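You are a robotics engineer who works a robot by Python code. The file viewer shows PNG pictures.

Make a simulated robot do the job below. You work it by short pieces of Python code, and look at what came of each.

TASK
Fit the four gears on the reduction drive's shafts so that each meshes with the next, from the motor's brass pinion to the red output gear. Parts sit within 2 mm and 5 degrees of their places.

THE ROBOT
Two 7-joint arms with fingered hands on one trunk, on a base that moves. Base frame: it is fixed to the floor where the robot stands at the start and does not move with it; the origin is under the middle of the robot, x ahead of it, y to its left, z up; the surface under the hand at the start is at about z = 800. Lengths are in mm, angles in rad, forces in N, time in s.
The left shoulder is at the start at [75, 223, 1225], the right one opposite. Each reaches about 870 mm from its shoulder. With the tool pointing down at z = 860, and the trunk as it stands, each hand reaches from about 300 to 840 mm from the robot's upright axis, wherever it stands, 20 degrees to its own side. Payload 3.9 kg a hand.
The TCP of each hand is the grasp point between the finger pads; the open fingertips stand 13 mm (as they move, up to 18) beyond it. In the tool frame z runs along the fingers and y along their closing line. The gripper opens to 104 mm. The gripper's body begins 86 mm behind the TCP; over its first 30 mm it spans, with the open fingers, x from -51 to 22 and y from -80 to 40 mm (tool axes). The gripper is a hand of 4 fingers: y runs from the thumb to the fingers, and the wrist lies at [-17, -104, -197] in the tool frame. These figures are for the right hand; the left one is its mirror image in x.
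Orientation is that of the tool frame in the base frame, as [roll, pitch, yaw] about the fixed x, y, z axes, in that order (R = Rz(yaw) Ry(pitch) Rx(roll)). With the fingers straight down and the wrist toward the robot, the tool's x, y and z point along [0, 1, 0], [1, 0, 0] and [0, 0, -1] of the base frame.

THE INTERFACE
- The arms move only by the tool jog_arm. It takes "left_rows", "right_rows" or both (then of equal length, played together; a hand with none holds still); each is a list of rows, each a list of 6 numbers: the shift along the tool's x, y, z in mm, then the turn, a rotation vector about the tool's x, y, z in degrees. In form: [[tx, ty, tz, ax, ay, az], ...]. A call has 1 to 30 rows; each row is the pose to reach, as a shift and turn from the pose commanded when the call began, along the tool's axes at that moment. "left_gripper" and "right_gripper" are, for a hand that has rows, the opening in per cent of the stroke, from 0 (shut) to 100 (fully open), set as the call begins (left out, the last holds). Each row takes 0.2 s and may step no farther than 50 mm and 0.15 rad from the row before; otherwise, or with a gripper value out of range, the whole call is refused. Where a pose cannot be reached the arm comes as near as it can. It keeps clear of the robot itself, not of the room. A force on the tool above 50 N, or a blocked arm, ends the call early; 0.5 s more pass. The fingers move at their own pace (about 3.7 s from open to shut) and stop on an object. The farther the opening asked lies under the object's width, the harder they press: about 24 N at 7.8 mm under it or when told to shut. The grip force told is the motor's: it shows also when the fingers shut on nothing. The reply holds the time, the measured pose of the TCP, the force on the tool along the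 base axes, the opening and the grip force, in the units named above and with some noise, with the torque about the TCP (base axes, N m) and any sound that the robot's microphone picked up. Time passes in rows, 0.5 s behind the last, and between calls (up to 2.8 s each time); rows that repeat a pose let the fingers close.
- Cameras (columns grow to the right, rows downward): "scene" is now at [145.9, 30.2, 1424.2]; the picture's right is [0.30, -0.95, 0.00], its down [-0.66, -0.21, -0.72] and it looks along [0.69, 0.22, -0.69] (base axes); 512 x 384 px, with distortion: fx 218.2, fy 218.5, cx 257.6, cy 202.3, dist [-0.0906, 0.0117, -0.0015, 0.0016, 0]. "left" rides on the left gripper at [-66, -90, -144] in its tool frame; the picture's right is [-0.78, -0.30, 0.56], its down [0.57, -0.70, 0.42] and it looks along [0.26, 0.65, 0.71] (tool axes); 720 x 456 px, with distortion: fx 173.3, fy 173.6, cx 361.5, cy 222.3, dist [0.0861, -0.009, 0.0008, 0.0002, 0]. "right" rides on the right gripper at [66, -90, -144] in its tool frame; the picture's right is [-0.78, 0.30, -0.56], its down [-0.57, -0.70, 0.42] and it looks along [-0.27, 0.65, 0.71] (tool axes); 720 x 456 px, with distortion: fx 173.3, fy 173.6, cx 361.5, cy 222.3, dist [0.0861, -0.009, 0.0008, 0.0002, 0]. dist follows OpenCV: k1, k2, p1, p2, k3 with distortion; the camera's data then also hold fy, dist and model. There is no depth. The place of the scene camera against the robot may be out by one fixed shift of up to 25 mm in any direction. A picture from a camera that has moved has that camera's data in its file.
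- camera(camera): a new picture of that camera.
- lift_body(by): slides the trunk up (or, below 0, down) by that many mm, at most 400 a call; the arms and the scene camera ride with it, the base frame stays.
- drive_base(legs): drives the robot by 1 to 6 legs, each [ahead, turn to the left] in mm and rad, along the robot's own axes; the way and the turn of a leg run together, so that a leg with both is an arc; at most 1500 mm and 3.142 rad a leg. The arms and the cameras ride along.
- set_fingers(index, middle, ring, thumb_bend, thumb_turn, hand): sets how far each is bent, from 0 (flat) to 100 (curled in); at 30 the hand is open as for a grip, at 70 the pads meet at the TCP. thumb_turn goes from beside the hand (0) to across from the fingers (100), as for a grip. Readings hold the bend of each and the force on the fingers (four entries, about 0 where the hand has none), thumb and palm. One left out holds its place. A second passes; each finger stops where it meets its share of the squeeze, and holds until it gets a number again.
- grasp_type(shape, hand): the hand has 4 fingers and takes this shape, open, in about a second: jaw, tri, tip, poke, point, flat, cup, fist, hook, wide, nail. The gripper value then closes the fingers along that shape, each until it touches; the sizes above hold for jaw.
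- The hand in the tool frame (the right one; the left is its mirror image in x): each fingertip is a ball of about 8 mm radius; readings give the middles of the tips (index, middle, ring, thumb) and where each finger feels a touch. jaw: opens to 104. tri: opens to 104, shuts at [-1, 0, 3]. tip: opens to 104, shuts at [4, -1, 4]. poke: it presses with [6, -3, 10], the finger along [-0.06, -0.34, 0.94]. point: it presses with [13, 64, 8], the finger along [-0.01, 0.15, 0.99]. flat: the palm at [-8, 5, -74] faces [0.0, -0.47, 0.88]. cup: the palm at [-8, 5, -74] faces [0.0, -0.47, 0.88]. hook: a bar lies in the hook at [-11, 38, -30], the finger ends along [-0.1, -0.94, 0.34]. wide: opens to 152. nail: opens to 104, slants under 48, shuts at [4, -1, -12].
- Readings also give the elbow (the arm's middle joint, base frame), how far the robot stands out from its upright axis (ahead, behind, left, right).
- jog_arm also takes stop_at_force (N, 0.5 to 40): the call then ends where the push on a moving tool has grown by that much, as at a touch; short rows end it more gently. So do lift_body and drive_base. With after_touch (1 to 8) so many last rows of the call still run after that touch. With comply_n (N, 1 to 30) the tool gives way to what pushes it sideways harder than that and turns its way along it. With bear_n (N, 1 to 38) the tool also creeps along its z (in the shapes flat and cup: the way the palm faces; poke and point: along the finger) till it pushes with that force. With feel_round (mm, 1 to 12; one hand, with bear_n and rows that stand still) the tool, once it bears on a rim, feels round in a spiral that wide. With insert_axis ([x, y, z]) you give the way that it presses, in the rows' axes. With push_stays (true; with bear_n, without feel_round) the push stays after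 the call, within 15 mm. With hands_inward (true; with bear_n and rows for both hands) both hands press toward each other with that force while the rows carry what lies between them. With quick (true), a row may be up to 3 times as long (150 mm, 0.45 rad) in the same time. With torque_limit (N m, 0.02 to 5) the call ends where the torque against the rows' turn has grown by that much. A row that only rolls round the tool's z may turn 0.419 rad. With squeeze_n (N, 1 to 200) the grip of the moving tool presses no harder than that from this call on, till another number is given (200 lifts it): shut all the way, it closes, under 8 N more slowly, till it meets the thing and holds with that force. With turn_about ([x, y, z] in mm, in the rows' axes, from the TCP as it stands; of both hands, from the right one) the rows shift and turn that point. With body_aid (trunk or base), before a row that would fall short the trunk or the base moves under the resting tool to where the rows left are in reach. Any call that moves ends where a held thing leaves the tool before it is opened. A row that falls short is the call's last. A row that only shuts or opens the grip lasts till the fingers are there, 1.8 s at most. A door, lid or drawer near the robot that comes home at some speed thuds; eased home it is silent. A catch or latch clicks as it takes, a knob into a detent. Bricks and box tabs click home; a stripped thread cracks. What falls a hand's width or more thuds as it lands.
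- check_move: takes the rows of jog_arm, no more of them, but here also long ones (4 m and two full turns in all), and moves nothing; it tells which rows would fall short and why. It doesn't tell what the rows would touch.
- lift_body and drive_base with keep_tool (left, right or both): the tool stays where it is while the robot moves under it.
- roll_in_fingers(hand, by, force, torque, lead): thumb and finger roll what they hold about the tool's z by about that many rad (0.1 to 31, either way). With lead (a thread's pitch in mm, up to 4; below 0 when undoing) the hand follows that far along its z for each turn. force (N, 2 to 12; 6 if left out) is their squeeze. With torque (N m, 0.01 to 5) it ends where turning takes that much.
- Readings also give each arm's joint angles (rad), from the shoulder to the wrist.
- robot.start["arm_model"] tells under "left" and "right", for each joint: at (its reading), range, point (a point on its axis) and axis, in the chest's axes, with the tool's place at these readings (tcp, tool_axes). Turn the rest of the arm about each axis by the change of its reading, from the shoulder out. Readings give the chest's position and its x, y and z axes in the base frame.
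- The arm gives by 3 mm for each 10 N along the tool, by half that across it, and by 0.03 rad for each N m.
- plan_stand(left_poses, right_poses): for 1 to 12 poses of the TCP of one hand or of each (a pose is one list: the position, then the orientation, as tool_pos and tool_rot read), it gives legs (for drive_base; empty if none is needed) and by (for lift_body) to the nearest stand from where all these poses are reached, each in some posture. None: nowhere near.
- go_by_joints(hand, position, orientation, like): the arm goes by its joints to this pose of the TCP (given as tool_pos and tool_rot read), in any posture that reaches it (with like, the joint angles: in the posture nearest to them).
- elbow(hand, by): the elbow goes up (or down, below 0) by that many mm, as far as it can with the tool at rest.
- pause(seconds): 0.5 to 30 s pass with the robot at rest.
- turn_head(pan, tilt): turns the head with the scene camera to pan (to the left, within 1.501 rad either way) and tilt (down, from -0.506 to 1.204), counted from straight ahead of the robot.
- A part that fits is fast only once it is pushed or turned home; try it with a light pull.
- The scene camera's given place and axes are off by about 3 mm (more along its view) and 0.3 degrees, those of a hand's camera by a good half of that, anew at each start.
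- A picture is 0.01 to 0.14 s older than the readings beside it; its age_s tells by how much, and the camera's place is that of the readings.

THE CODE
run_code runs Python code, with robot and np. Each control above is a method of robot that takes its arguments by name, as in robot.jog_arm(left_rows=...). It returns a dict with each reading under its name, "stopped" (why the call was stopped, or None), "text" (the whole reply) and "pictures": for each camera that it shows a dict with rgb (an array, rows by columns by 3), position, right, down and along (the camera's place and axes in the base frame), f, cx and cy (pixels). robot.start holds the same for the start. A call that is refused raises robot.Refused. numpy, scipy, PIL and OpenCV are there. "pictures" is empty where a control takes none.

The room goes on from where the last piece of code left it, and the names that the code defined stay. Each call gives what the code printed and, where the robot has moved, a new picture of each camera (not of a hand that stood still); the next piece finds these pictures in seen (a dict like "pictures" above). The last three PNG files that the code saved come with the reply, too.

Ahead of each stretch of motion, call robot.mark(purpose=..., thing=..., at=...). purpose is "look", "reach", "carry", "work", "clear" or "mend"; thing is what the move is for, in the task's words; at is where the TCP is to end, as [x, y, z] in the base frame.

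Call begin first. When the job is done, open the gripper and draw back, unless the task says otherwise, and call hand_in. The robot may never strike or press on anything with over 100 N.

Request:
begin()

```text
The code runs in /workdir/runs/start0.
time_s: 0.0
left_tool_pos: [495.2, 350.4, 1130.5]
left_tool_rot: [-3.141, 0.0, 1.569]
left_wrist_force: [-0.1, 0.2, 0.2]
left_moment: [0.0, 0.0, 0.01]
left_grip_width: 103.5
left_gripper_force: 0.1
left_shape: jaw
left_bend: [30.0, 30.0, 30.0, 30.0, 98.0]
left_finger forces: [0.0, 0.0, 0.0, 0.0, 0.0, 0.0]
left_fingertips: [[-12.0, 58.8, 3.4], [11.0, 60.1, 3.5], [35.3, 59.6, 0.1], [0.2, -60.2, 1.5]]
left_joint angles: [0.23, 0.997, 0.248, 2.3, 0.995, -1.761, 0.539]
left_elbow: [153.1, 466.7, 1087.0]
right_tool_pos: [505.3, 5.5, 1115.6]
right_tool_rot: [3.141, 0.0, 1.571]
right_wrist_force: [0.4, 0.5, 0.4]
right_moment: [0.0, -0.02, -0.03]
right_grip_width: 103.5
right_gripper_force: 0.0
right_shape: jaw
right_bend: [30.0, 30.0, 30.0, 30.0, 98.0]
right_finger forces: [0.0, 0.0, 0.1, 0.0, 0.0, 0.0]
right_fingertips: [[12.1, 59.2, 3.3], [-11.1, 59.6, 3.6], [-35.0, 59.2, 0.5], [0.1, -60.3, 1.1]]
right_joint angles: [1.461, 0.862, -1.005, 1.901, -2.051, 1.618, -1.869]
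right_elbow: [349.7, -349.0, 1270.3]
trunk travel left (down, up): [-678.0, 262.0]
robot x, y, heading: [0.6, 0.3, 0.001]
stands out: [583.0, 235.0, 546.0, 414.0]
chest position: [0.4, 1.0, 1224.7]
chest axes: [[1.0, 0.0, -0.0002], [0.0, 1.0, -0.0001], [0.0002, 0.0001, 1.0]]
head pan, tilt: [0.305, 0.766]
at 0 s; pictures: scene, right, left
```

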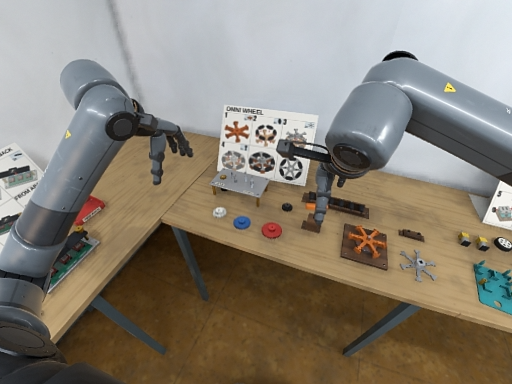

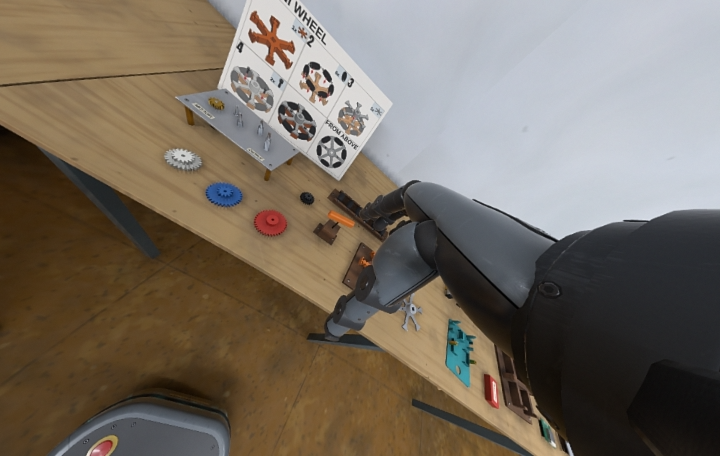

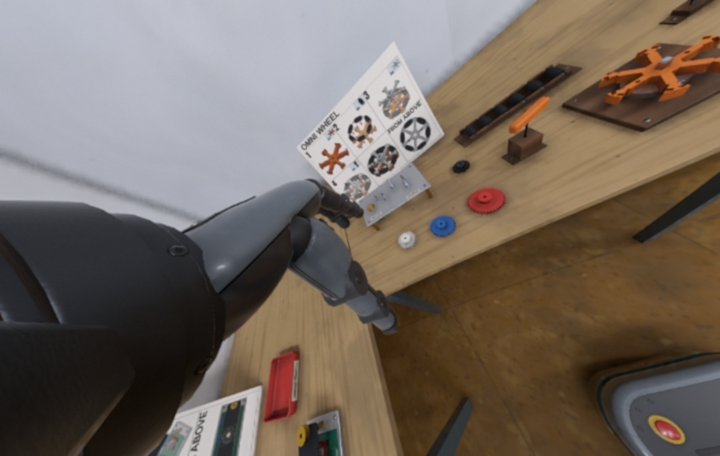

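```python
import cv2, json
from PIL import Image
S=robot.start
print(S.keys())
for k,p in S['pictures'].items():
    print(k,{a:b for a,b in p.items() if a!='rgb'})
def crop(p,box,s,name):
    im=p['rgb'] if isinstance(p,dict) else p
    x0,y0,x1,y1=box
    c=cv2.resize(np.asarray(im)[y0:y1,x0:x1],None,fx=s,fy=s,interpolation=cv2.INTER_CUBIC)
    Image.fromarray(c).save(name)
crop(S['pictures']['scene'],(195,155,325,250),8,'a.png')
crop(S['pictures']['right'],(150,70,340,250),6,'b.png')
crop(S['pictures']['left'],(345,140,525,260),6,'c.png')
print(S['arm_model'])
```

```text
dict_keys(['stopped', 'text', 'time_s', 'left_tool_pos', 'left_tool_rot', 'left_wrist_force', 'left_moment', 'left_grip_width', 'left_gripper_force', 'left_shape', 'left_bend', 'left_finger forces', 'left_fingertips', 'left_joint angles', 'left_elbow', 'right_tool_pos', 'right_tool_rot', 'right_wrist_force', 'right_moment', 'right_grip_width', 'right_gripper_force', 'right_shape', 'right_bend', 'right_finger forces', 'right_fingertips', 'right_joint angles', 'right_elbow', 'trunk travel left (down, up)', 'robot x, y, heading', 'stands out', 'chest position', 'chest axes', 'head pan, tilt', 'pictures', 'arm_model'])
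scene {'position': array([ 145.9,   30.2, 1424.2]), 'right': array([ 0.3001, -0.9539,  0.    ]), 'down': array([-0.6611, -0.208 , -0.7209]), 'along': array([ 0.6877,  0.2163, -0.693 ]), 'f': 218.2, 'cx': 257.6, 'cy': 202.3, 'fy': 218.5, 'dist': array([-0.0906,  0.0117, -0.0015,  0.0016,  0.    ]), 'model': 'radial', 'age_s': 0.094}
right {'position': array([ 414.5,   70.1, 1258.3]), 'right': array([ 0.2964, -0.776 ,  0.5568]), 'down': array([-0.7025, -0.5721, -0.4234]), 'along': array([ 0.6471, -0.2657, -0.7147]), 'f': 173.3, 'cx': 361.5, 'cy': 222.3, 'fy': 173.6, 'dist': array([ 0.0861, -0.009 ,  0.0008,  0.0002,  0.    ]), 'model': 'radial', 'age_s': 0.103}
left {'position': array([ 404.5,  283. , 1272.8]), 'right': array([-0.2951, -0.7766, -0.5567]), 'down': array([-0.7018,  0.5715, -0.4252]), 'along': array([ 0.6484,  0.2652, -0.7136]), 'f': 173.3, 'cx': 361.5, 'cy': 222.3, 'fy': 173.6, 'dist': array([ 0.0861, -0.009 ,  0.0008,  0.0002,  0.    ]), 'model': 'radial', 'age_s': 0.116}
{'left': {'at': [0.23126, 0.99658, 0.24749, 2.29999, 0.99554, -1.76016, 0.53931], 'range': [[-1.15192, 2.96706], [-0.40143, 2.56563], [-2.56563, 2.56563], [0.03491, 2.51327], [-2.86234, 2.86234], [-2.00713, 2.00713], [-3.00197, 3.00197]], 'point': [[69.8, 153.4, 0.1], [74.5, 222.8, 0.6], [89.7, 295.1, -44.8], [152.4, 465.9, -138.4], [235.4, 430.8, -70.1], [390.3, 366.7, 101.3], [423.4, 366.7, 57.4]], 'axis': [[0.0001, -0.9553, -0.2956], [0.9734, -0.0677, 0.2191], [-0.1758, -0.8337, 0.5235], [0.3812, -0.548, -0.7446], [-0.5597, 0.5043, -0.6576], [-0.41, -0.8581, -0.309], [-0.6019, 0.0, 0.7986]], 'slides': [False, False, False, False, False, False, False], 'tcp': [494.8, 349.9, -95.2], 'tool_axes': [[0.0, 1.0, 0.0], [1.0, 0.0, 0.0001], [0.0001, 0.0, -1.0]]}, 'right': {'at': [1.46032, 0.86167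, -1.00601, 1.90066, -2.05111, 1.61757, -1.86925], 'range': [[-1.15192, 2.96706], [-0.40143, 2.56563], [-2.56563, 2.56563], [0.03491, 2.51327], [-2.86234, 2.86234], [-2.00713, 2.00713], [-3.00197, 3.00197]], 'point': [[69.8, -153.7, 0.1], [90.2, -217.8, 17.5], [163.2, -264.3, 23.4], [348.5, -348.3, 44.7], [399.6, -251.3, 72.4], [400.4, -11.9, 86.6], [433.5, -11.9, 42.6]], 'axis': [[-0.0001, -0.9554, 0.2954], [-0.1101, -0.2936, -0.9496], [0.8412, -0.5364, 0.0683], [-0.1902, -0.1754, 0.9659], [0.2063, 0.9548, 0.214], [-0.7633, 0.2939, -0.5753], [0.6019, 0.0001, -0.7985]], 'slides': [False, False, False, False, False, False, False], 'tcp': [504.9, 4.9, -110.0], 'tool_axes': [[-0.0002, 1.0, 0.0], [1.0, 0.0002, 0.0001], [0.0001, 0.0, -1.0]]}}
at 0 s; pictures: a.png, b.png, c.png
```

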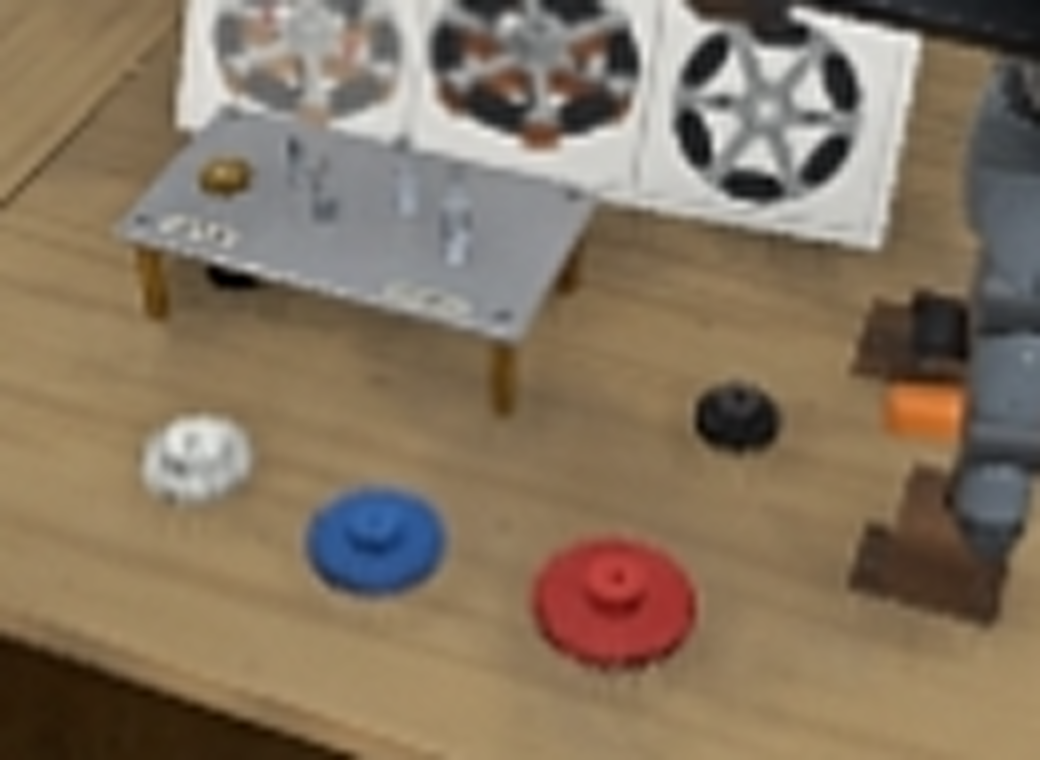

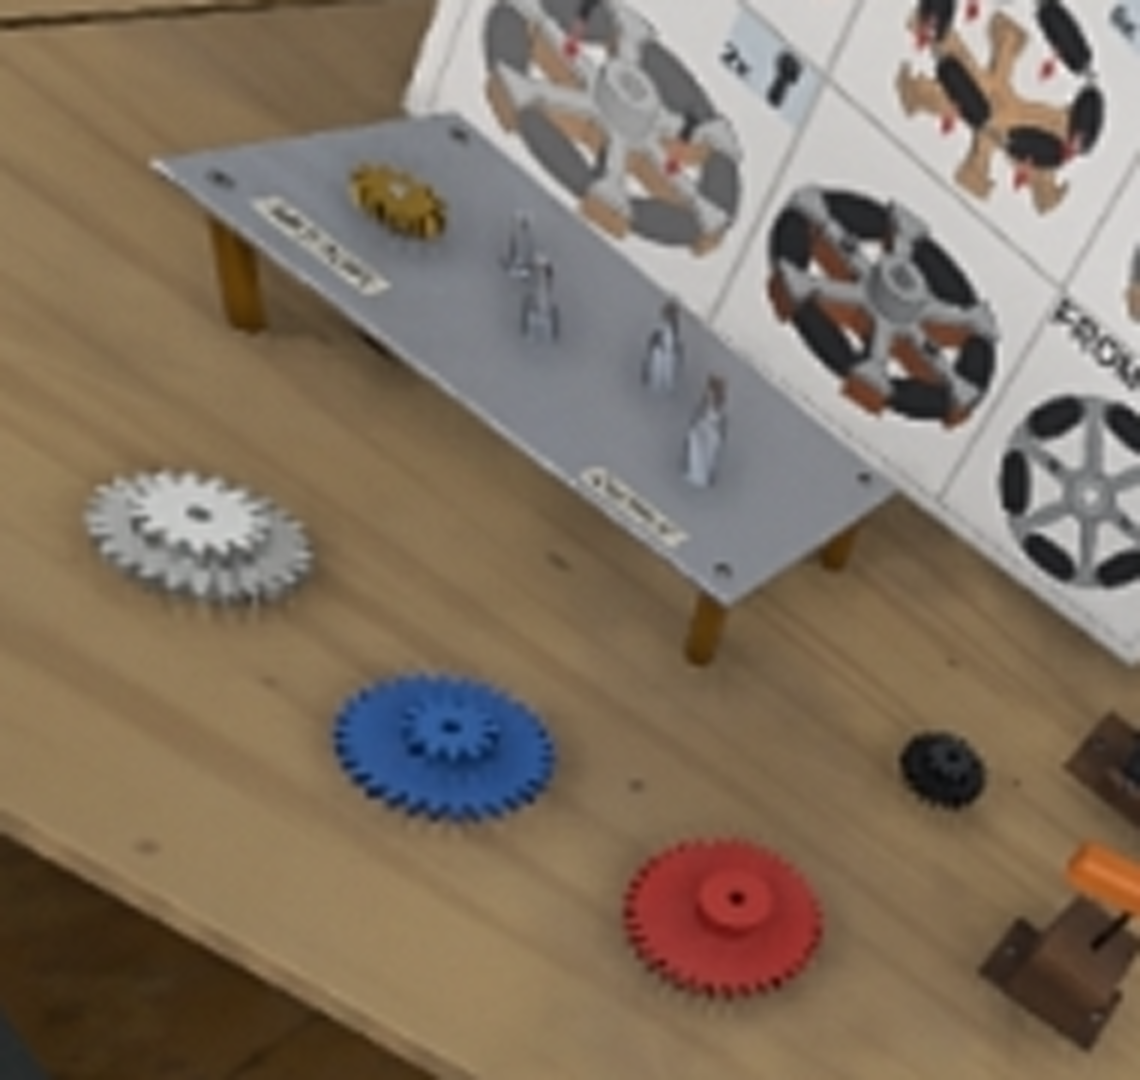

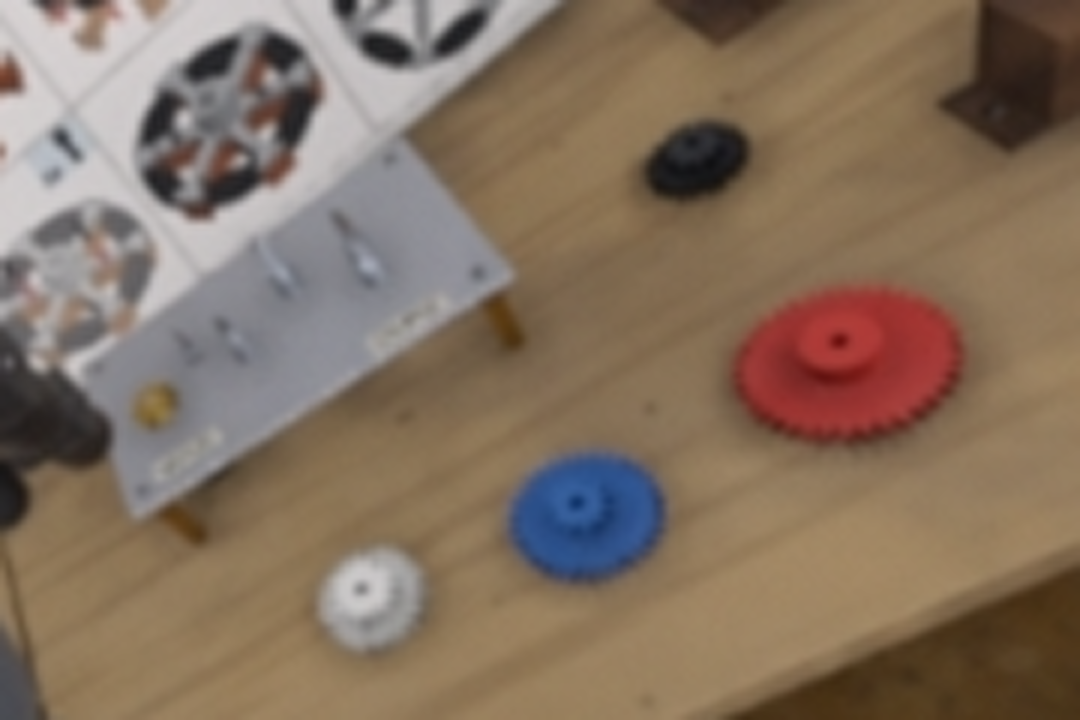

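```python
from scipy.spatial.transform import Rotation as Ro
from scipy.optimize import least_squares
np.set_printoptions(precision=2,suppress=True,linewidth=160)
def Kof(p): return np.array([[p['f'],0,p['cx']],[0,p['fy'],p['cy']],[0,0,1.]])
def Rof(p):
    M=np.array([p['right'],p['down'],p['along']],float)
    u,s,v=np.linalg.svd(M); return u@v
def proj(p,X):
    X=np.atleast_2d(np.array(X,float)); c=(X-p['position'])@Rof(p).T
    x=c[:,0]/c[:,2]; y=c[:,1]/c[:,2]; k1,k2,p1,p2,k3=p['dist']
    r2=x*x+y*y; k=1+k1*r2+k2*r2*r2+k3*r2**3
    xd=x*k+2*p1*x*y+p2*(r2+2*x*x); yd=y*k+p1*(r2+2*y*y)+2*p2*x*y
    return np.stack([p['f']*xd+p['cx'],p['fy']*yd+p['cy']],1)
def ray(p,uv):
    n=cv2.undistortPointsIter(np.array(uv,float).reshape(-1,1,2),Kof(p),np.array(p['dist']),None,None,(3,200,1e-10)).reshape(-1,2)
    d=np.c_[n,np.ones(len(n))]@Rof(p); d/=np.linalg.norm(d,axis=1)[:,None]
    return d[0] if np.ndim(uv)==1 else d
def onz(p,uv,z):
    d=ray(p,uv); o=np.array(p['position']); return o+d*((z-o[2])/d[...,2])[...,None]
def tri(obs):
    A=np.zeros((3,3));b=np.zeros(3)
    for p,uv in obs:
        d=ray(p,uv);M=np.eye(3)-np.outer(d,d);A+=M;b+=M@p['position']
    X=np.linalg.solve(A,b)
    return X,[np.round(proj(p,X)[0]-uv,1) for p,uv in obs]
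def avg(cam,n=6):
    ps=[robot.camera(camera=cam)['pictures'][cam] for i in range(n)]
    p=dict(ps[0]); p['rgb']=np.mean([q['rgb'] for q in ps],0).round().astype(np.uint8)
    for k in ['position','right','down','along']: p[k]=np.mean([q[k] for q in ps],0)
    return p
P0={c:avg(c) for c in ['scene','left','right']}
for c in P0: print(c,P0[c]['position'])
def un(box,s,xy): return np.array([box[0]+(xy[0]+.5)/s-.5,box[1]+(xy[1]+.5)/s-.5])
pts={'white':((192,441),(200,514),(362,590)),'blue':((375,521),(451,727),(577,503)),'red':((617,578),(736,898),(839,341)),'black':((739,398),(948,757),(690,146)),
'pin':((225,170),(399,190),(152,400)),'scrFL':((143,220),(220,181),(143,490)),'scrFR':((503,316),(723,571),(478,272)),'scrBR':((573,194),(865,479),(390,159)),'scrBL':((232,118),(459,134),(97,369)),
's4b':((455,260),(700,480),(373,277)),'s4t':((457,183),(716,381),(337,215)),'s3b':((407,211),(658,385),(288,290)),'s2b':((325,213),(540,333),(239,354)),'s1b':((298,180),(520,268),(192,358)),
'legFR':((503,408),(699,657),(515,343)),'legFL':((157,313),(249,324),(197,537))}
for k,(a,b,c) in pts.items():
    o=[(P0['scene'],un((195,155),8,a)),(P0['right'],un((150,70),6,b)),(P0['left'],un((345,140),6,c))]
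    X,e=tri(o[1:]); print(k,X,e,proj(P0['scene'],X)[0]-o[0][1])
crop(P0['right'],(170,80,305,185),9,'b.png')
crop(P0['right'],(155,140,325,245),7,'c.png')
```

```text
scene [ 145.9   30.2 1424.2]
left [ 404.5  283.  1272.8]
right [ 414.5   70.1 1258.3]
white [665.52 345.97 815.69] [array([ 0.6, -0.6]), array([0.4, 0.5])] [1.76 0.18]
blue [644.29 245.04 815.85] [array([ 0.6, -0.6]), array([0.4, 0.5])] [ 1.28 -0.06]
red [643.56 130.68 818.47] [array([ 0.5, -0.6]), array([0.6, 0.6])] [ 0.78 -0.36]
black [775.21 102.76 813.67] [array([ 0.4, -0.5]), array([0.4, 0.5])] [0.58 0.24]
pin [798.35 381.73 875.41] [array([ 0.4, -0.5]), array([0.3, 0.4])] [1.4 0.3]
scrFL [759.82 411.55 862.7 ] [array([ 0.6, -0.9]), array([0.4, 0.6])] [1.55 0.67]
scrFR [749.32 216.27 860.46] [array([ 0.4, -0.6]), array([0.4, 0.5])] [1.08 0.18]
scrBR [849.69 209.99 860.8 ] [array([ 0.2, -0.3]), array([0.2, 0.3])] [0.89 0.41]
scrBL [860.63 406.56 862.  ] [array([ 0.3, -0.5]), array([0.2, 0.3])] [1.42 0.08]
s4b [791.72 253.15 854.01] [array([ 0.6, -0.9]), array([0.6, 0.8])] [ 1.52 -0.08]
s4t [784.93 252.39 912.46] [array([ 0.4, -0.6]), array([0.3, 0.5])] [ 0.69 -0.99]
s3b [817.91 290.99 858.69] [array([ 0.5, -0.8]), array([0.5, 0.6])] [ 0.89 -0.41]
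s2b [804.09 331.37 855.07] [array([ 0.7, -1. ]), array([0.6, 0.8])] [0.98 0.19]
s1b [823.76 354.67 857.16] [array([ 0.4, -0.5]), array([0.3, 0.4])] [0.94 0.17]
legFR [749.42 216.43 797.68] [array([ 0.3, -0.4]), array([0.3, 0.3])] [1.01 0.17]
legFL [764.34 414.69 795.34] [array([ 0.6, -0.8]), array([0.4, 0.6])] [1.72 0.43]
at 0 s; pictures: b.png, c.png
```

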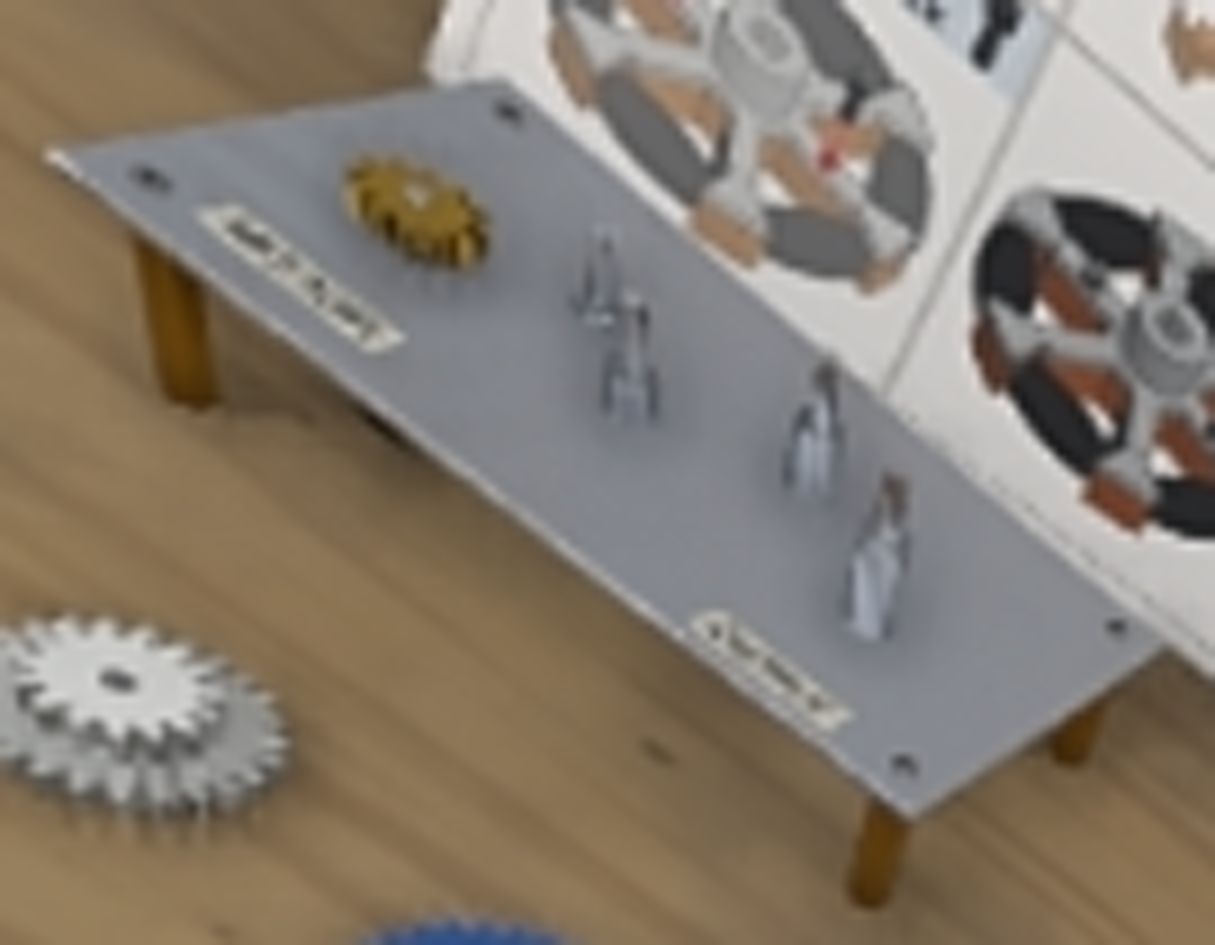

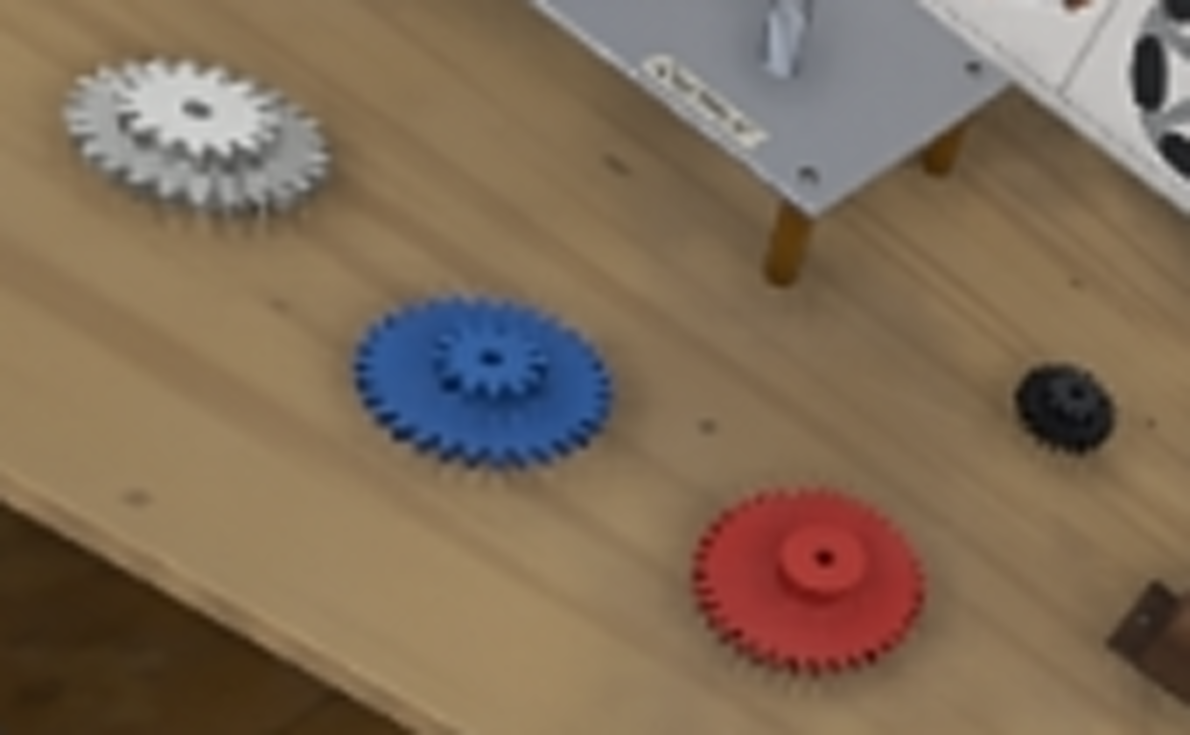

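```python
def rect(p,cx,cy,z,half,s):
    # top view: up = +x, left = +y
    hx,hy=(half,half) if np.isscalar(half) else half
    xs=cx+hx-np.arange(int(2*hx*s))/s; ys=cy+hy-np.arange(int(2*hy*s))/s
    X,Y=np.meshgrid(xs,ys,indexing='ij')
    uv=proj(p,np.c_[X.ravel(),Y.ravel(),np.full(X.size,z)]).astype(np.float32)
    return cv2.remap(np.ascontiguousarray(p['rgb']),uv[:,0].reshape(X.shape),uv[:,1].reshape(X.shape),cv2.INTER_CUBIC)
def rings(im,s,rs,col=(0,255,0)):
    im=im.copy();h,w=im.shape[:2]
    for r in rs: cv2.circle(im,(w//2,h//2),int(round(r*s)),col,1)
    return im
def gam(im,g): return (255*(im/255.)**g).astype(np.uint8)
out=[]
for cam,i,box in [('right',1,(150,70)),('left',2,(345,140))]:
    row=[]
    for k in ['white','blue','red','black']:
        c=onz(P0[cam],un(box,6,pts[k][i]),818)
        print(cam,k,c)
        im=rect(P0[cam],c[0],c[1],808,50,4)
        if k=='black': im=gam(im,.5)
        row.append(rings(im,4,[10,20,30,40]))
    out.append(np.hstack(row))
Image.fromarray(np.vstack(out)).save('a.png')
Image.fromarray(np.vstack([rect(P0[c],820,320,862,(80,140),4) for c in ['right','left']])).save('b.png')
```

```text
right white [662.25 343.95 818.  ]
right blue [641.19 243.81 818.  ]
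right red [641.66 130.57 818.  ]
right black [769.17 102.33 818.  ]
left white [666.18 345.81 818.  ]
left blue [645.15 245.19 818.  ]
left red [645.97 130.28 818.  ]
left black [774.25 104.   818.  ]
at 0 s; pictures: a.png, b.png
```

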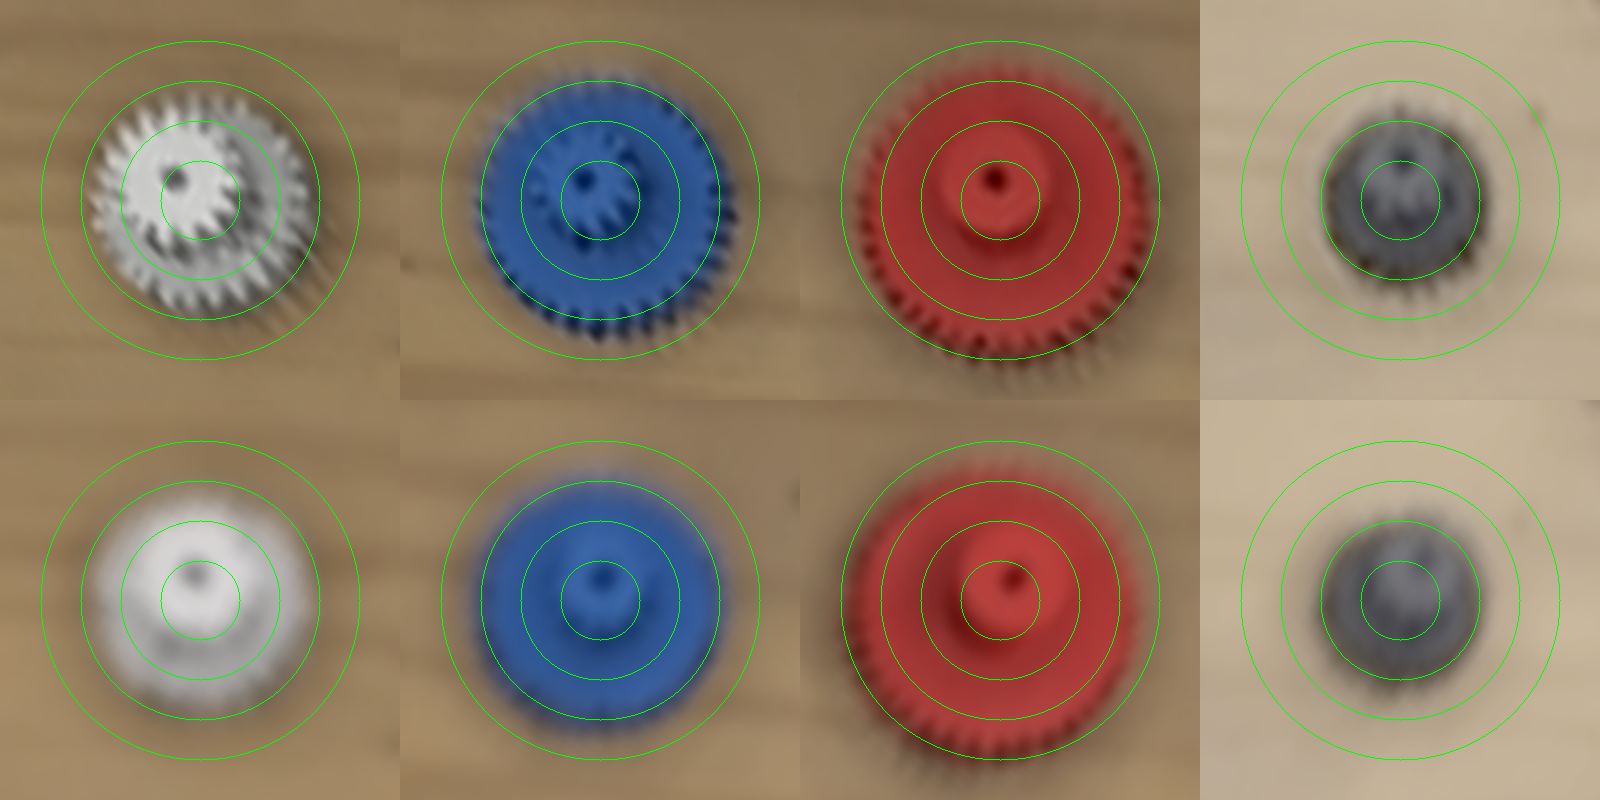

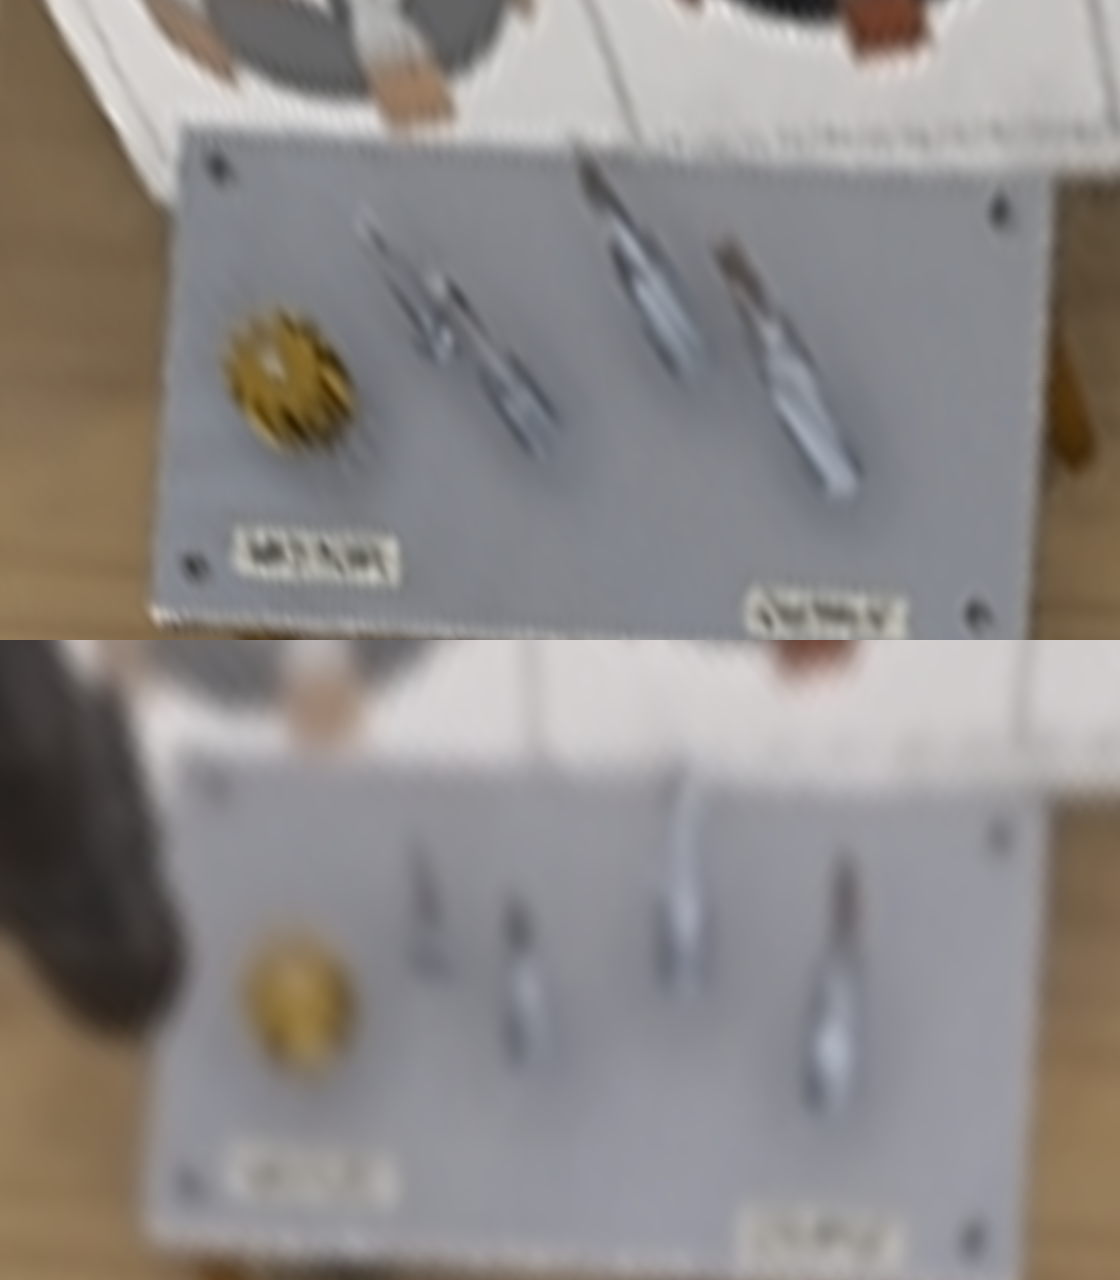

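```python
sc=P0['scene']
for n,uv,z in [('corner',(163,221),800),('edgeR',(400,298),800),('edgeR2',(511,327),800),('edgeL',(60,337),800),('leg1',(205,298),0),('leg2',(346,353),0),('leg3',(162,351),0),('signBL',(217,171),800),('signBR',(305,186),800),('sign2 corner',(45,172),800)]:
    print(n,onz(sc,uv,z))
print('signTR',tri([(sc,(318,115)),(P0['right'],(393,103)),(P0['left'],(393,41))]))
print('signTL',tri([(sc,(223,105)),(P0['left'],(297,150))]))
print('estop',tri([(P0['right'],(101,447)),(P0['left'],(667,429))]))
for uv in [(229,430),(200,397),(165,390),(120,398)]: print(onz(P0['right'],uv,250))
for uv in [(590,375),(600,420),(640,360),(710,353)]: print(onz(P0['left'],uv,250))
def rot(yaw): return [np.pi,0,np.pi/2+yaw]
for yaw in [0,0.4,0.8]:
    poses=[[665,345,815]+rot(yaw),[644,245,815]+rot(yaw),[644,130,815]+rot(yaw),[772,103,815]+rot(yaw),[818,352,875]+rot(yaw),[818,352,950]+rot(yaw),[784,252,970]+rot(yaw)]
    print(yaw,robot.plan_stand(right_poses=poses)['text'])
    print(yaw,'L',robot.plan_stand(left_poses=poses)['text'])
Image.fromarray(cv2.resize(sc['rgb'],None,fx=2.5,fy=2.5,interpolation=cv2.INTER_CUBIC)).save('a.png')
```

```text
corner [556.12 542.2  800.  ]
edgeR [ 502.37 -296.97  800.  ]
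edgeR2 [ 490.98 -613.06  800.  ]
edgeL [101.69 578.17 800.  ]
leg1 [588.38 532.96   0.  ]
leg2 [ 530.98 -373.54    0.  ]
leg3 [221.31 629.65   0.  ]
signBL [915.63 480.12 800.  ]
signBR [929.76  53.58 800.  ]
sign2 corner [ 642.01 1393.06  800.  ]
signTR (array([1085.86,   58.28, 1063.72]), [array([ 0.2, -0. ]), array([-0.4, -0.1]), array([ 0. , -0.2])])
signTL (array([1059.71,  482.19, 1064.05]), [array([0.3, 0.9]), array([-1.2, -0.7])])
estop (array([151.79, 121.7 , 270.12]), [array([ 0.6, -0.8]), array([0.8, 0.8])])
[ 214.3  -155.39  250.  ]
[261.82 -15.06 250.  ]
[257.91  86.3  250.  ]
[225.55 168.95 250.  ]
[260.93 165.26 250.  ]
[180.53 227.8  250.  ]
[265.4   39.92 250.  ]
[247.78 -82.9  250.  ]
0 legs: [[0.0, 0.644], [375.0, 0.0], [0.0, -0.644]]
by: 0.0
0 L legs: [[150.0, 0.0]]
by: -100.0
0.4 legs: [[0.0, 0.785], [318.2, 0.0], [0.0, -0.785]]
by: -100.0
0.4 L legs: [[150.0, 0.0]]
by: 0.0
0.8 legs: [[0.0, 0.464], [335.4, 0.0], [0.0, -0.464]]
by: 0.0
0.8 L legs: [[225.0, 0.0]]
by: 0.0
at 0 s; pictures: scene, a.png
```

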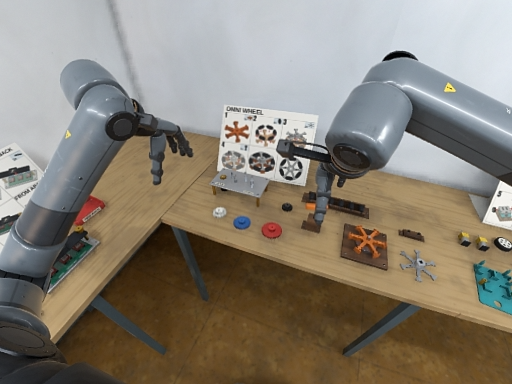

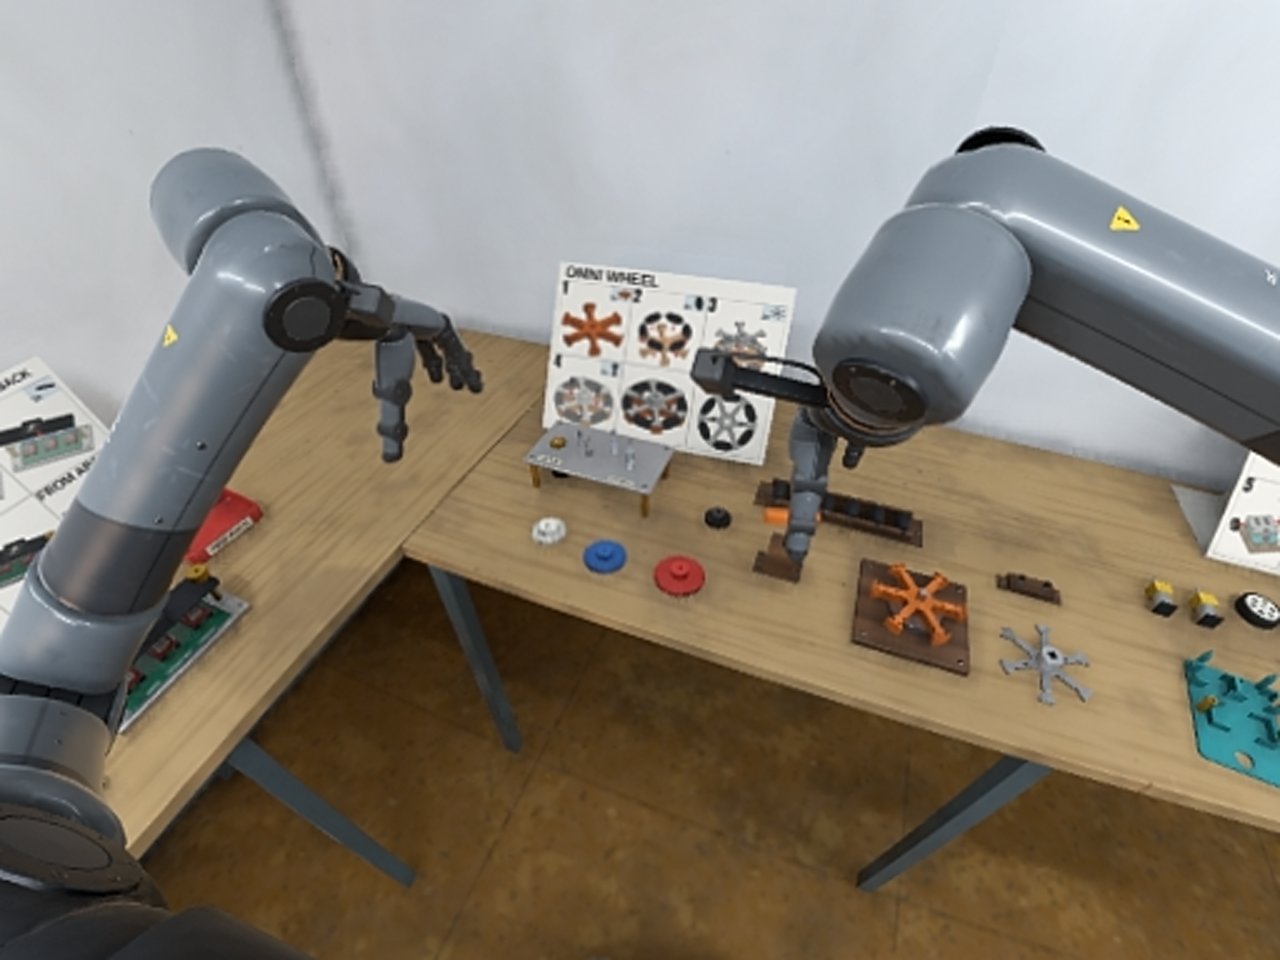

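```python
AM=S['arm_model']['right']
def fk(q):
    R=np.eye(3);t=np.zeros(3);pts_=[]
    for i in range(7):
        a=np.array(AM['axis'][i]);p=np.array(AM['point'][i])
        pts_.append(R@p+t)
        Ri=Ro.from_rotvec(a/np.linalg.norm(a)*(q[i]-AM['at'][i])).as_matrix()
        t=t+R@(p-Ri@p);R=R@Ri
    return R@np.array(AM['tcp'])+t,R@np.array(AM['tool_axes']).T,np.array(pts_)
lo,hi=np.array(AM['range']).T
def Rz(a): return Ro.from_euler('z',a).as_matrix()
def Rtool(yaw): return Ro.from_euler('xyz',rot(yaw)).as_matrix()
def ik(p,R,q0):
    def f(q):
        a,b,_=fk(q); return np.r_[a-p,300*Ro.from_matrix(b@R.T).as_rotvec(),2*(q-q0)]
    r=least_squares(f,np.clip(q0,lo+1e-3,hi-1e-3),bounds=(lo,hi)); return r.x,np.linalg.norm(r.fun[:6])
for L,th in [(230,.55),(260,.6)]:
    b=np.array([L/th*np.sin(th),L/th*(1-np.cos(th)),1224.7]);q=np.array(AM['at']);print(b)
    for p,yaw in [([665,345,950],.3),([665,345,820],0),([816,351,930],-.15),([816,351,885],-.35),([772,103,820],0),([795,328,895],-.3),([644,245,820],0),([644,130,820],0),([784,252,960],0)]:
        q,e=ik(Rz(-th)@(np.array(p)-b),Rz(-th)@Rtool(yaw),q)
        print(p,yaw,q,round(e,1),'elbow',Rz(th)@fk(q)[2][3]+b)
```

```text
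[ 218.58   61.67 1224.7 ]
[665, 345, 950] 0.3 [ 1.27  0.68 -1.23  1.77 -2.37  1.56 -1.56] 0.0 elbow [ 690.59  -20.61 1193.83]
[665, 345, 820] 0 [ 1.11  0.45 -1.34  1.49 -2.57  1.57 -1.27] 0.0 elbow [ 659.38   15.81 1123.79]
[816, 351, 930] -0.15 [ 1.27  0.55 -1.16  1.21 -2.42  1.54 -1.55] 0.0 elbow [ 679.77   11.74 1182.02]
[816, 351, 885] -0.35 [ 1.24  0.42 -1.17  1.03 -2.47  1.57 -1.4 ] 0.0 elbow [ 663.32   39.54 1160.83]
[772, 103, 820] 0 [ 0.93  1.27 -1.37  1.97 -2.55  1.21 -1.37] 0.0 elbow [ 666.56 -208.04 1196.01]
[795, 328, 895] -0.3 [ 1.23  0.55 -1.22  1.25 -2.42  1.61 -1.35] 0.0 elbow [ 678.13    7.88 1169.63]
[644, 245, 820] 0 [ 1.07  0.73 -1.43  1.88 -2.57  1.61 -1.13] 0.0 elbow [ 681.97  -61.1  1138.48]
[644, 130, 820] 0 [ 1.    1.08 -1.51  2.21 -2.64  1.53 -1.06] 0.0 elbow [ 680.92 -160.04 1172.83]
[784, 252, 960] 0 [ 1.27  0.98 -1.25  1.75 -2.27  1.5  -1.52] 0.0 elbow [ 698.74 -100.78 1225.78]
[ 244.68   75.69 1224.7 ]
[665, 345, 950] 0.3 [ 1.25  0.75 -1.23  1.91 -2.37  1.63 -1.47] 0.0 elbow [ 725.03   -5.37 1193.82]
[665, 345, 820] 0 [ 1.08  0.53 -1.35  1.63 -2.58  1.64 -1.19] 0.0 elbow [ 694.95   28.31 1120.83]
[816, 351, 930] -0.15 [ 1.22  0.68 -1.16  1.41 -2.4   1.61 -1.45] 0.0 elbow [ 719.57   10.49 1181.54]
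[816, 351, 885] -0.35 [ 1.18  0.56 -1.18  1.25 -2.45  1.65 -1.3 ] 0.0 elbow [ 706.44   35.4  1157.82]
[772, 103, 820] 0 [ 0.89  1.38 -1.39  2.11 -2.59  1.23 -1.27] 0.0 elbow [ 693.67 -198.66 1209.12]
[795, 328, 895] -0.3 [ 1.19  0.67 -1.23  1.44 -2.4   1.67 -1.25] 0.0 elbow [ 717.43    9.07 1170.54]
[644, 245, 820] 0 [ 1.03  0.78 -1.44  2.   -2.59  1.67 -1.04] 0.0 elbow [ 714.82  -43.09 1137.26]
[644, 130, 820] 0 [ 0.97  1.14 -1.55  2.32 -2.68  1.59 -0.97] 0.0 elbow [ 713.16 -140.04 1174.42]
[784, 252, 960] 0 [ 1.25  1.09 -1.26  1.9  -2.26  1.53 -1.43] 0.0 elbow [ 729.79  -95.59 1234.4 ]
at 0 s; pictures: none, as the robot has not moved
```

```python
def show(r,keys=('stopped','time_s','right_tool_pos','right_tool_rot','right_wrist_force','right_moment','right_grip_width','right_gripper_force','right_bend','right_finger forces','right_fingertips')):
    for k in keys: print(k,r.get(k))
    for k in r:
        if k not in S and k not in keys: print(k,r[k])
robot.mark(purpose='reach',thing='white gear',at=[645,330,1115])
r=robot.drive_base(legs=[[230,0.55]])
print(r['text'])
P1={c:avg(c) for c in ['scene','left','right']}
```

```text
time_s: 2.6
left_tool_pos: [450.2, 622.3, 1129.9]
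left_tool_rot: [3.141, 0.001, 2.134]
left_wrist_force: [0.2, -0.1, 0.3]
left_moment: [0.02, -0.03, 0.01]
left_grip_width: 103.5
left_gripper_force: 0.1
left_shape: jaw
left_bend: [30.0, 30.0, 30.0, 30.0, 98.0]
left_finger forces: [0.0, 0.0, 0.0, 0.0, 0.1, 0.0]
left_fingertips: [[-12.0, 58.8, 3.4], [11.0, 60.1, 3.5], [35.3, 59.6, 0.1], [0.2, -60.2, 1.5]]
left_joint angles: [0.232, 0.997, 0.246, 2.299, 0.995, -1.759, 0.539]
left_elbow: [97.1, 538.5, 1085.2]
right_tool_pos: [642.0, 336.0, 1114.6]
right_tool_rot: [3.141, 0.0, 2.133]
right_wrist_force: [1.1, 0.0, 0.3]
right_moment: [0.02, 0.01, 0.04]
right_grip_width: 103.5
right_gripper_force: 0.0
right_shape: jaw
right_bend: [30.0, 30.0, 30.0, 30.0, 98.0]
right_finger forces: [0.0, 0.0, 0.1, 0.0, 0.0, 0.0]
right_fingertips: [[12.1, 59.2, 3.3], [-11.1, 59.6, 3.6], [-34.5, 59.8, 0.6], [0.1, -60.3, 1.1]]
right_joint angles: [1.461, 0.86, -1.007, 1.901, -2.051, 1.618, -1.869]
right_elbow: [698.4, -47.3, 1268.1]
trunk travel left (down, up): [-678.0, 262.0]
robot x, y, heading: [218.3, 62.8, 0.561]
stands out: [582.0, 235.0, 546.0, 414.0]
chest position: [216.9, 61.3, 1225.1]
chest axes: [[0.8465, 0.5325, 0.0002], [-0.5325, 0.8465, 0.0001], [-0.0002, -0.0002, 1.0]]
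head pan, tilt: [0.305, 0.766]
at 3 s; pictures: scene, right, left
```

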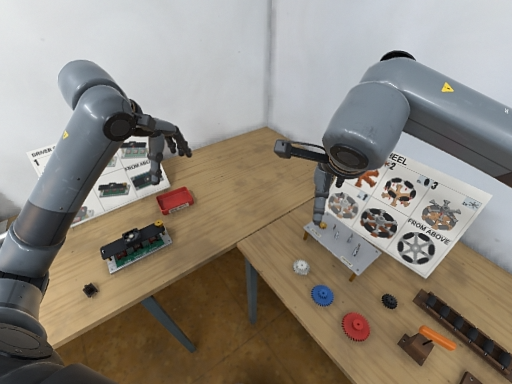

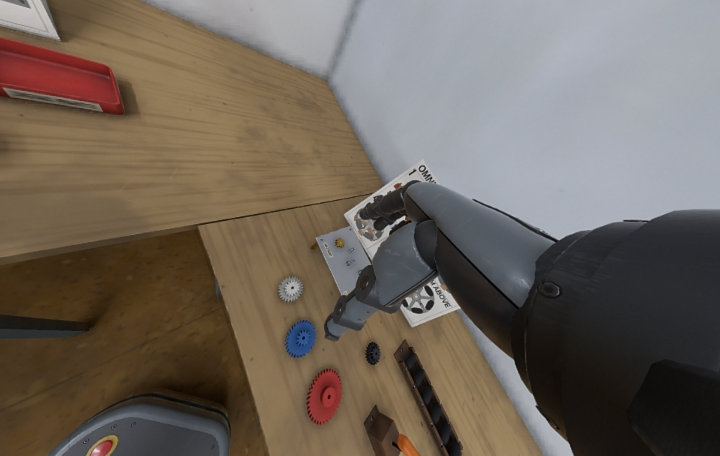

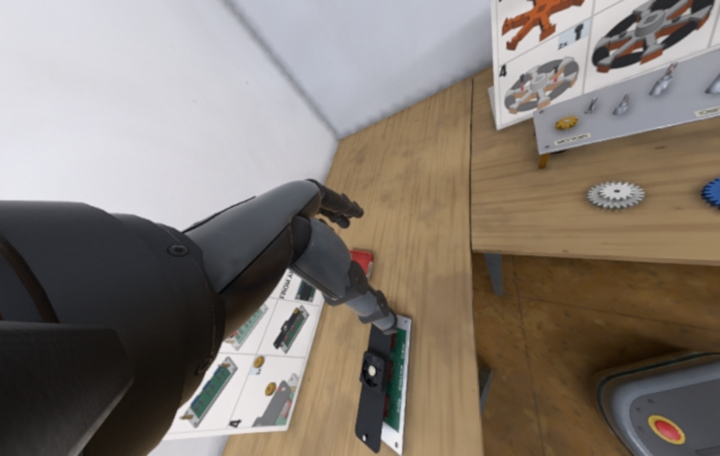

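```python
def pose(r): return np.array(r['right_tool_pos'],float),Ro.from_euler('xyz',r['right_tool_rot']).as_matrix()
CMD=list(pose(r))
LOG=[]
def rows_for(path):
    p0,R0=CMD
    return [list(map(float,np.r_[R0.T@(np.array(p)-p0),np.degrees(Ro.from_matrix(R0.T@R).as_rotvec())])) for p,R in path]
def play(path,**kw):
    global last
    r=robot.jog_arm(right_rows=rows_for(path),**kw); last=r; LOG.append(r)
    if r['stopped'] or 'bear_n' in kw or 'comply_n' in kw: CMD[:]=pose(r)
    else: CMD[:]=[np.array(path[-1][0],float),path[-1][1]]
    return r
def line(p,R=None,step=35,astep=.11,n=None,ease=True):
    p0,R0=CMD; R=R0 if R is None else R; p=np.array(p,float)
    rv=Ro.from_matrix(R0.T@R).as_rotvec()
    if n is None: n=max(1,int(np.ceil(max(np.linalg.norm(p-p0)/step,np.linalg.norm(rv)/astep)*(1.25 if ease else 1))))
    u=np.arange(1,n+1)/n
    if ease: u=.5*u+.5*(3*u*u-2*u**3)
    return [(p0+(p-p0)*a,R0@Ro.from_rotvec(rv*a).as_matrix()) for a in u]
robot.mark(purpose='reach',thing='white gear',at=[664,345,890])
r=robot.grasp_type(shape='tri',hand='right'); show(r)
r=play(line([664,345,890],Rtool(0.0)),right_gripper=46); show(r); print(r['right_joint angles'],r['chest position'])
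P2={c:avg(c) for c in ['scene','left','right']}
print(robot.camera(camera='right').keys())
```

```text
stopped None
time_s 3.5
right_tool_pos [642.2, 336.5, 1114.3]
right_tool_rot [3.141, 0.0, 2.133]
right_wrist_force [0.3, -0.8, 0.3]
right_moment [-0.01, 0.0, -0.03]
right_grip_width 103.9
right_gripper_force 0.0
right_bend [30.0, 30.0, 93.0, 30.0, 98.0]
right_finger forces [0.0, 0.0, 0.1, 0.0, 0.0, 0.0]
right_fingertips [[12.1, 59.2, 3.3], [-11.1, 59.6, 3.6], [-30.8, -7.4, -51.2], [0.1, -60.3, 1.1]]
stopped None
time_s 5.8
right_tool_pos [666.6, 346.5, 888.8]
right_tool_rot [-3.141, -0.004, 1.568]
right_wrist_force [-0.4, -0.3, -0.1]
right_moment [0.03, 0.02, 0.02]
right_grip_width 47.9
right_gripper_force 0.1
right_bend [52.0, 51.0, 95.0, 52.0, 100.0]
right_finger forces [0.0, 0.1, 0.0, 0.0, 0.2, 0.0]
right_fingertips [[10.2, 32.7, 3.9], [-11.8, 31.5, 3.6], [-29.8, -7.4, -53.4], [-0.3, -32.4, 2.7]]
right joints allow a turn about the tool's z of [4.712, -1.396]
[1.229, 0.543, -1.304, 1.613, -2.436, 1.658, -1.272] [217.1, 61.8, 1224.6]
dict_keys(['stopped', 'text', 'taken', 'pictures'])
at 6 s; pictures: scene, right
```

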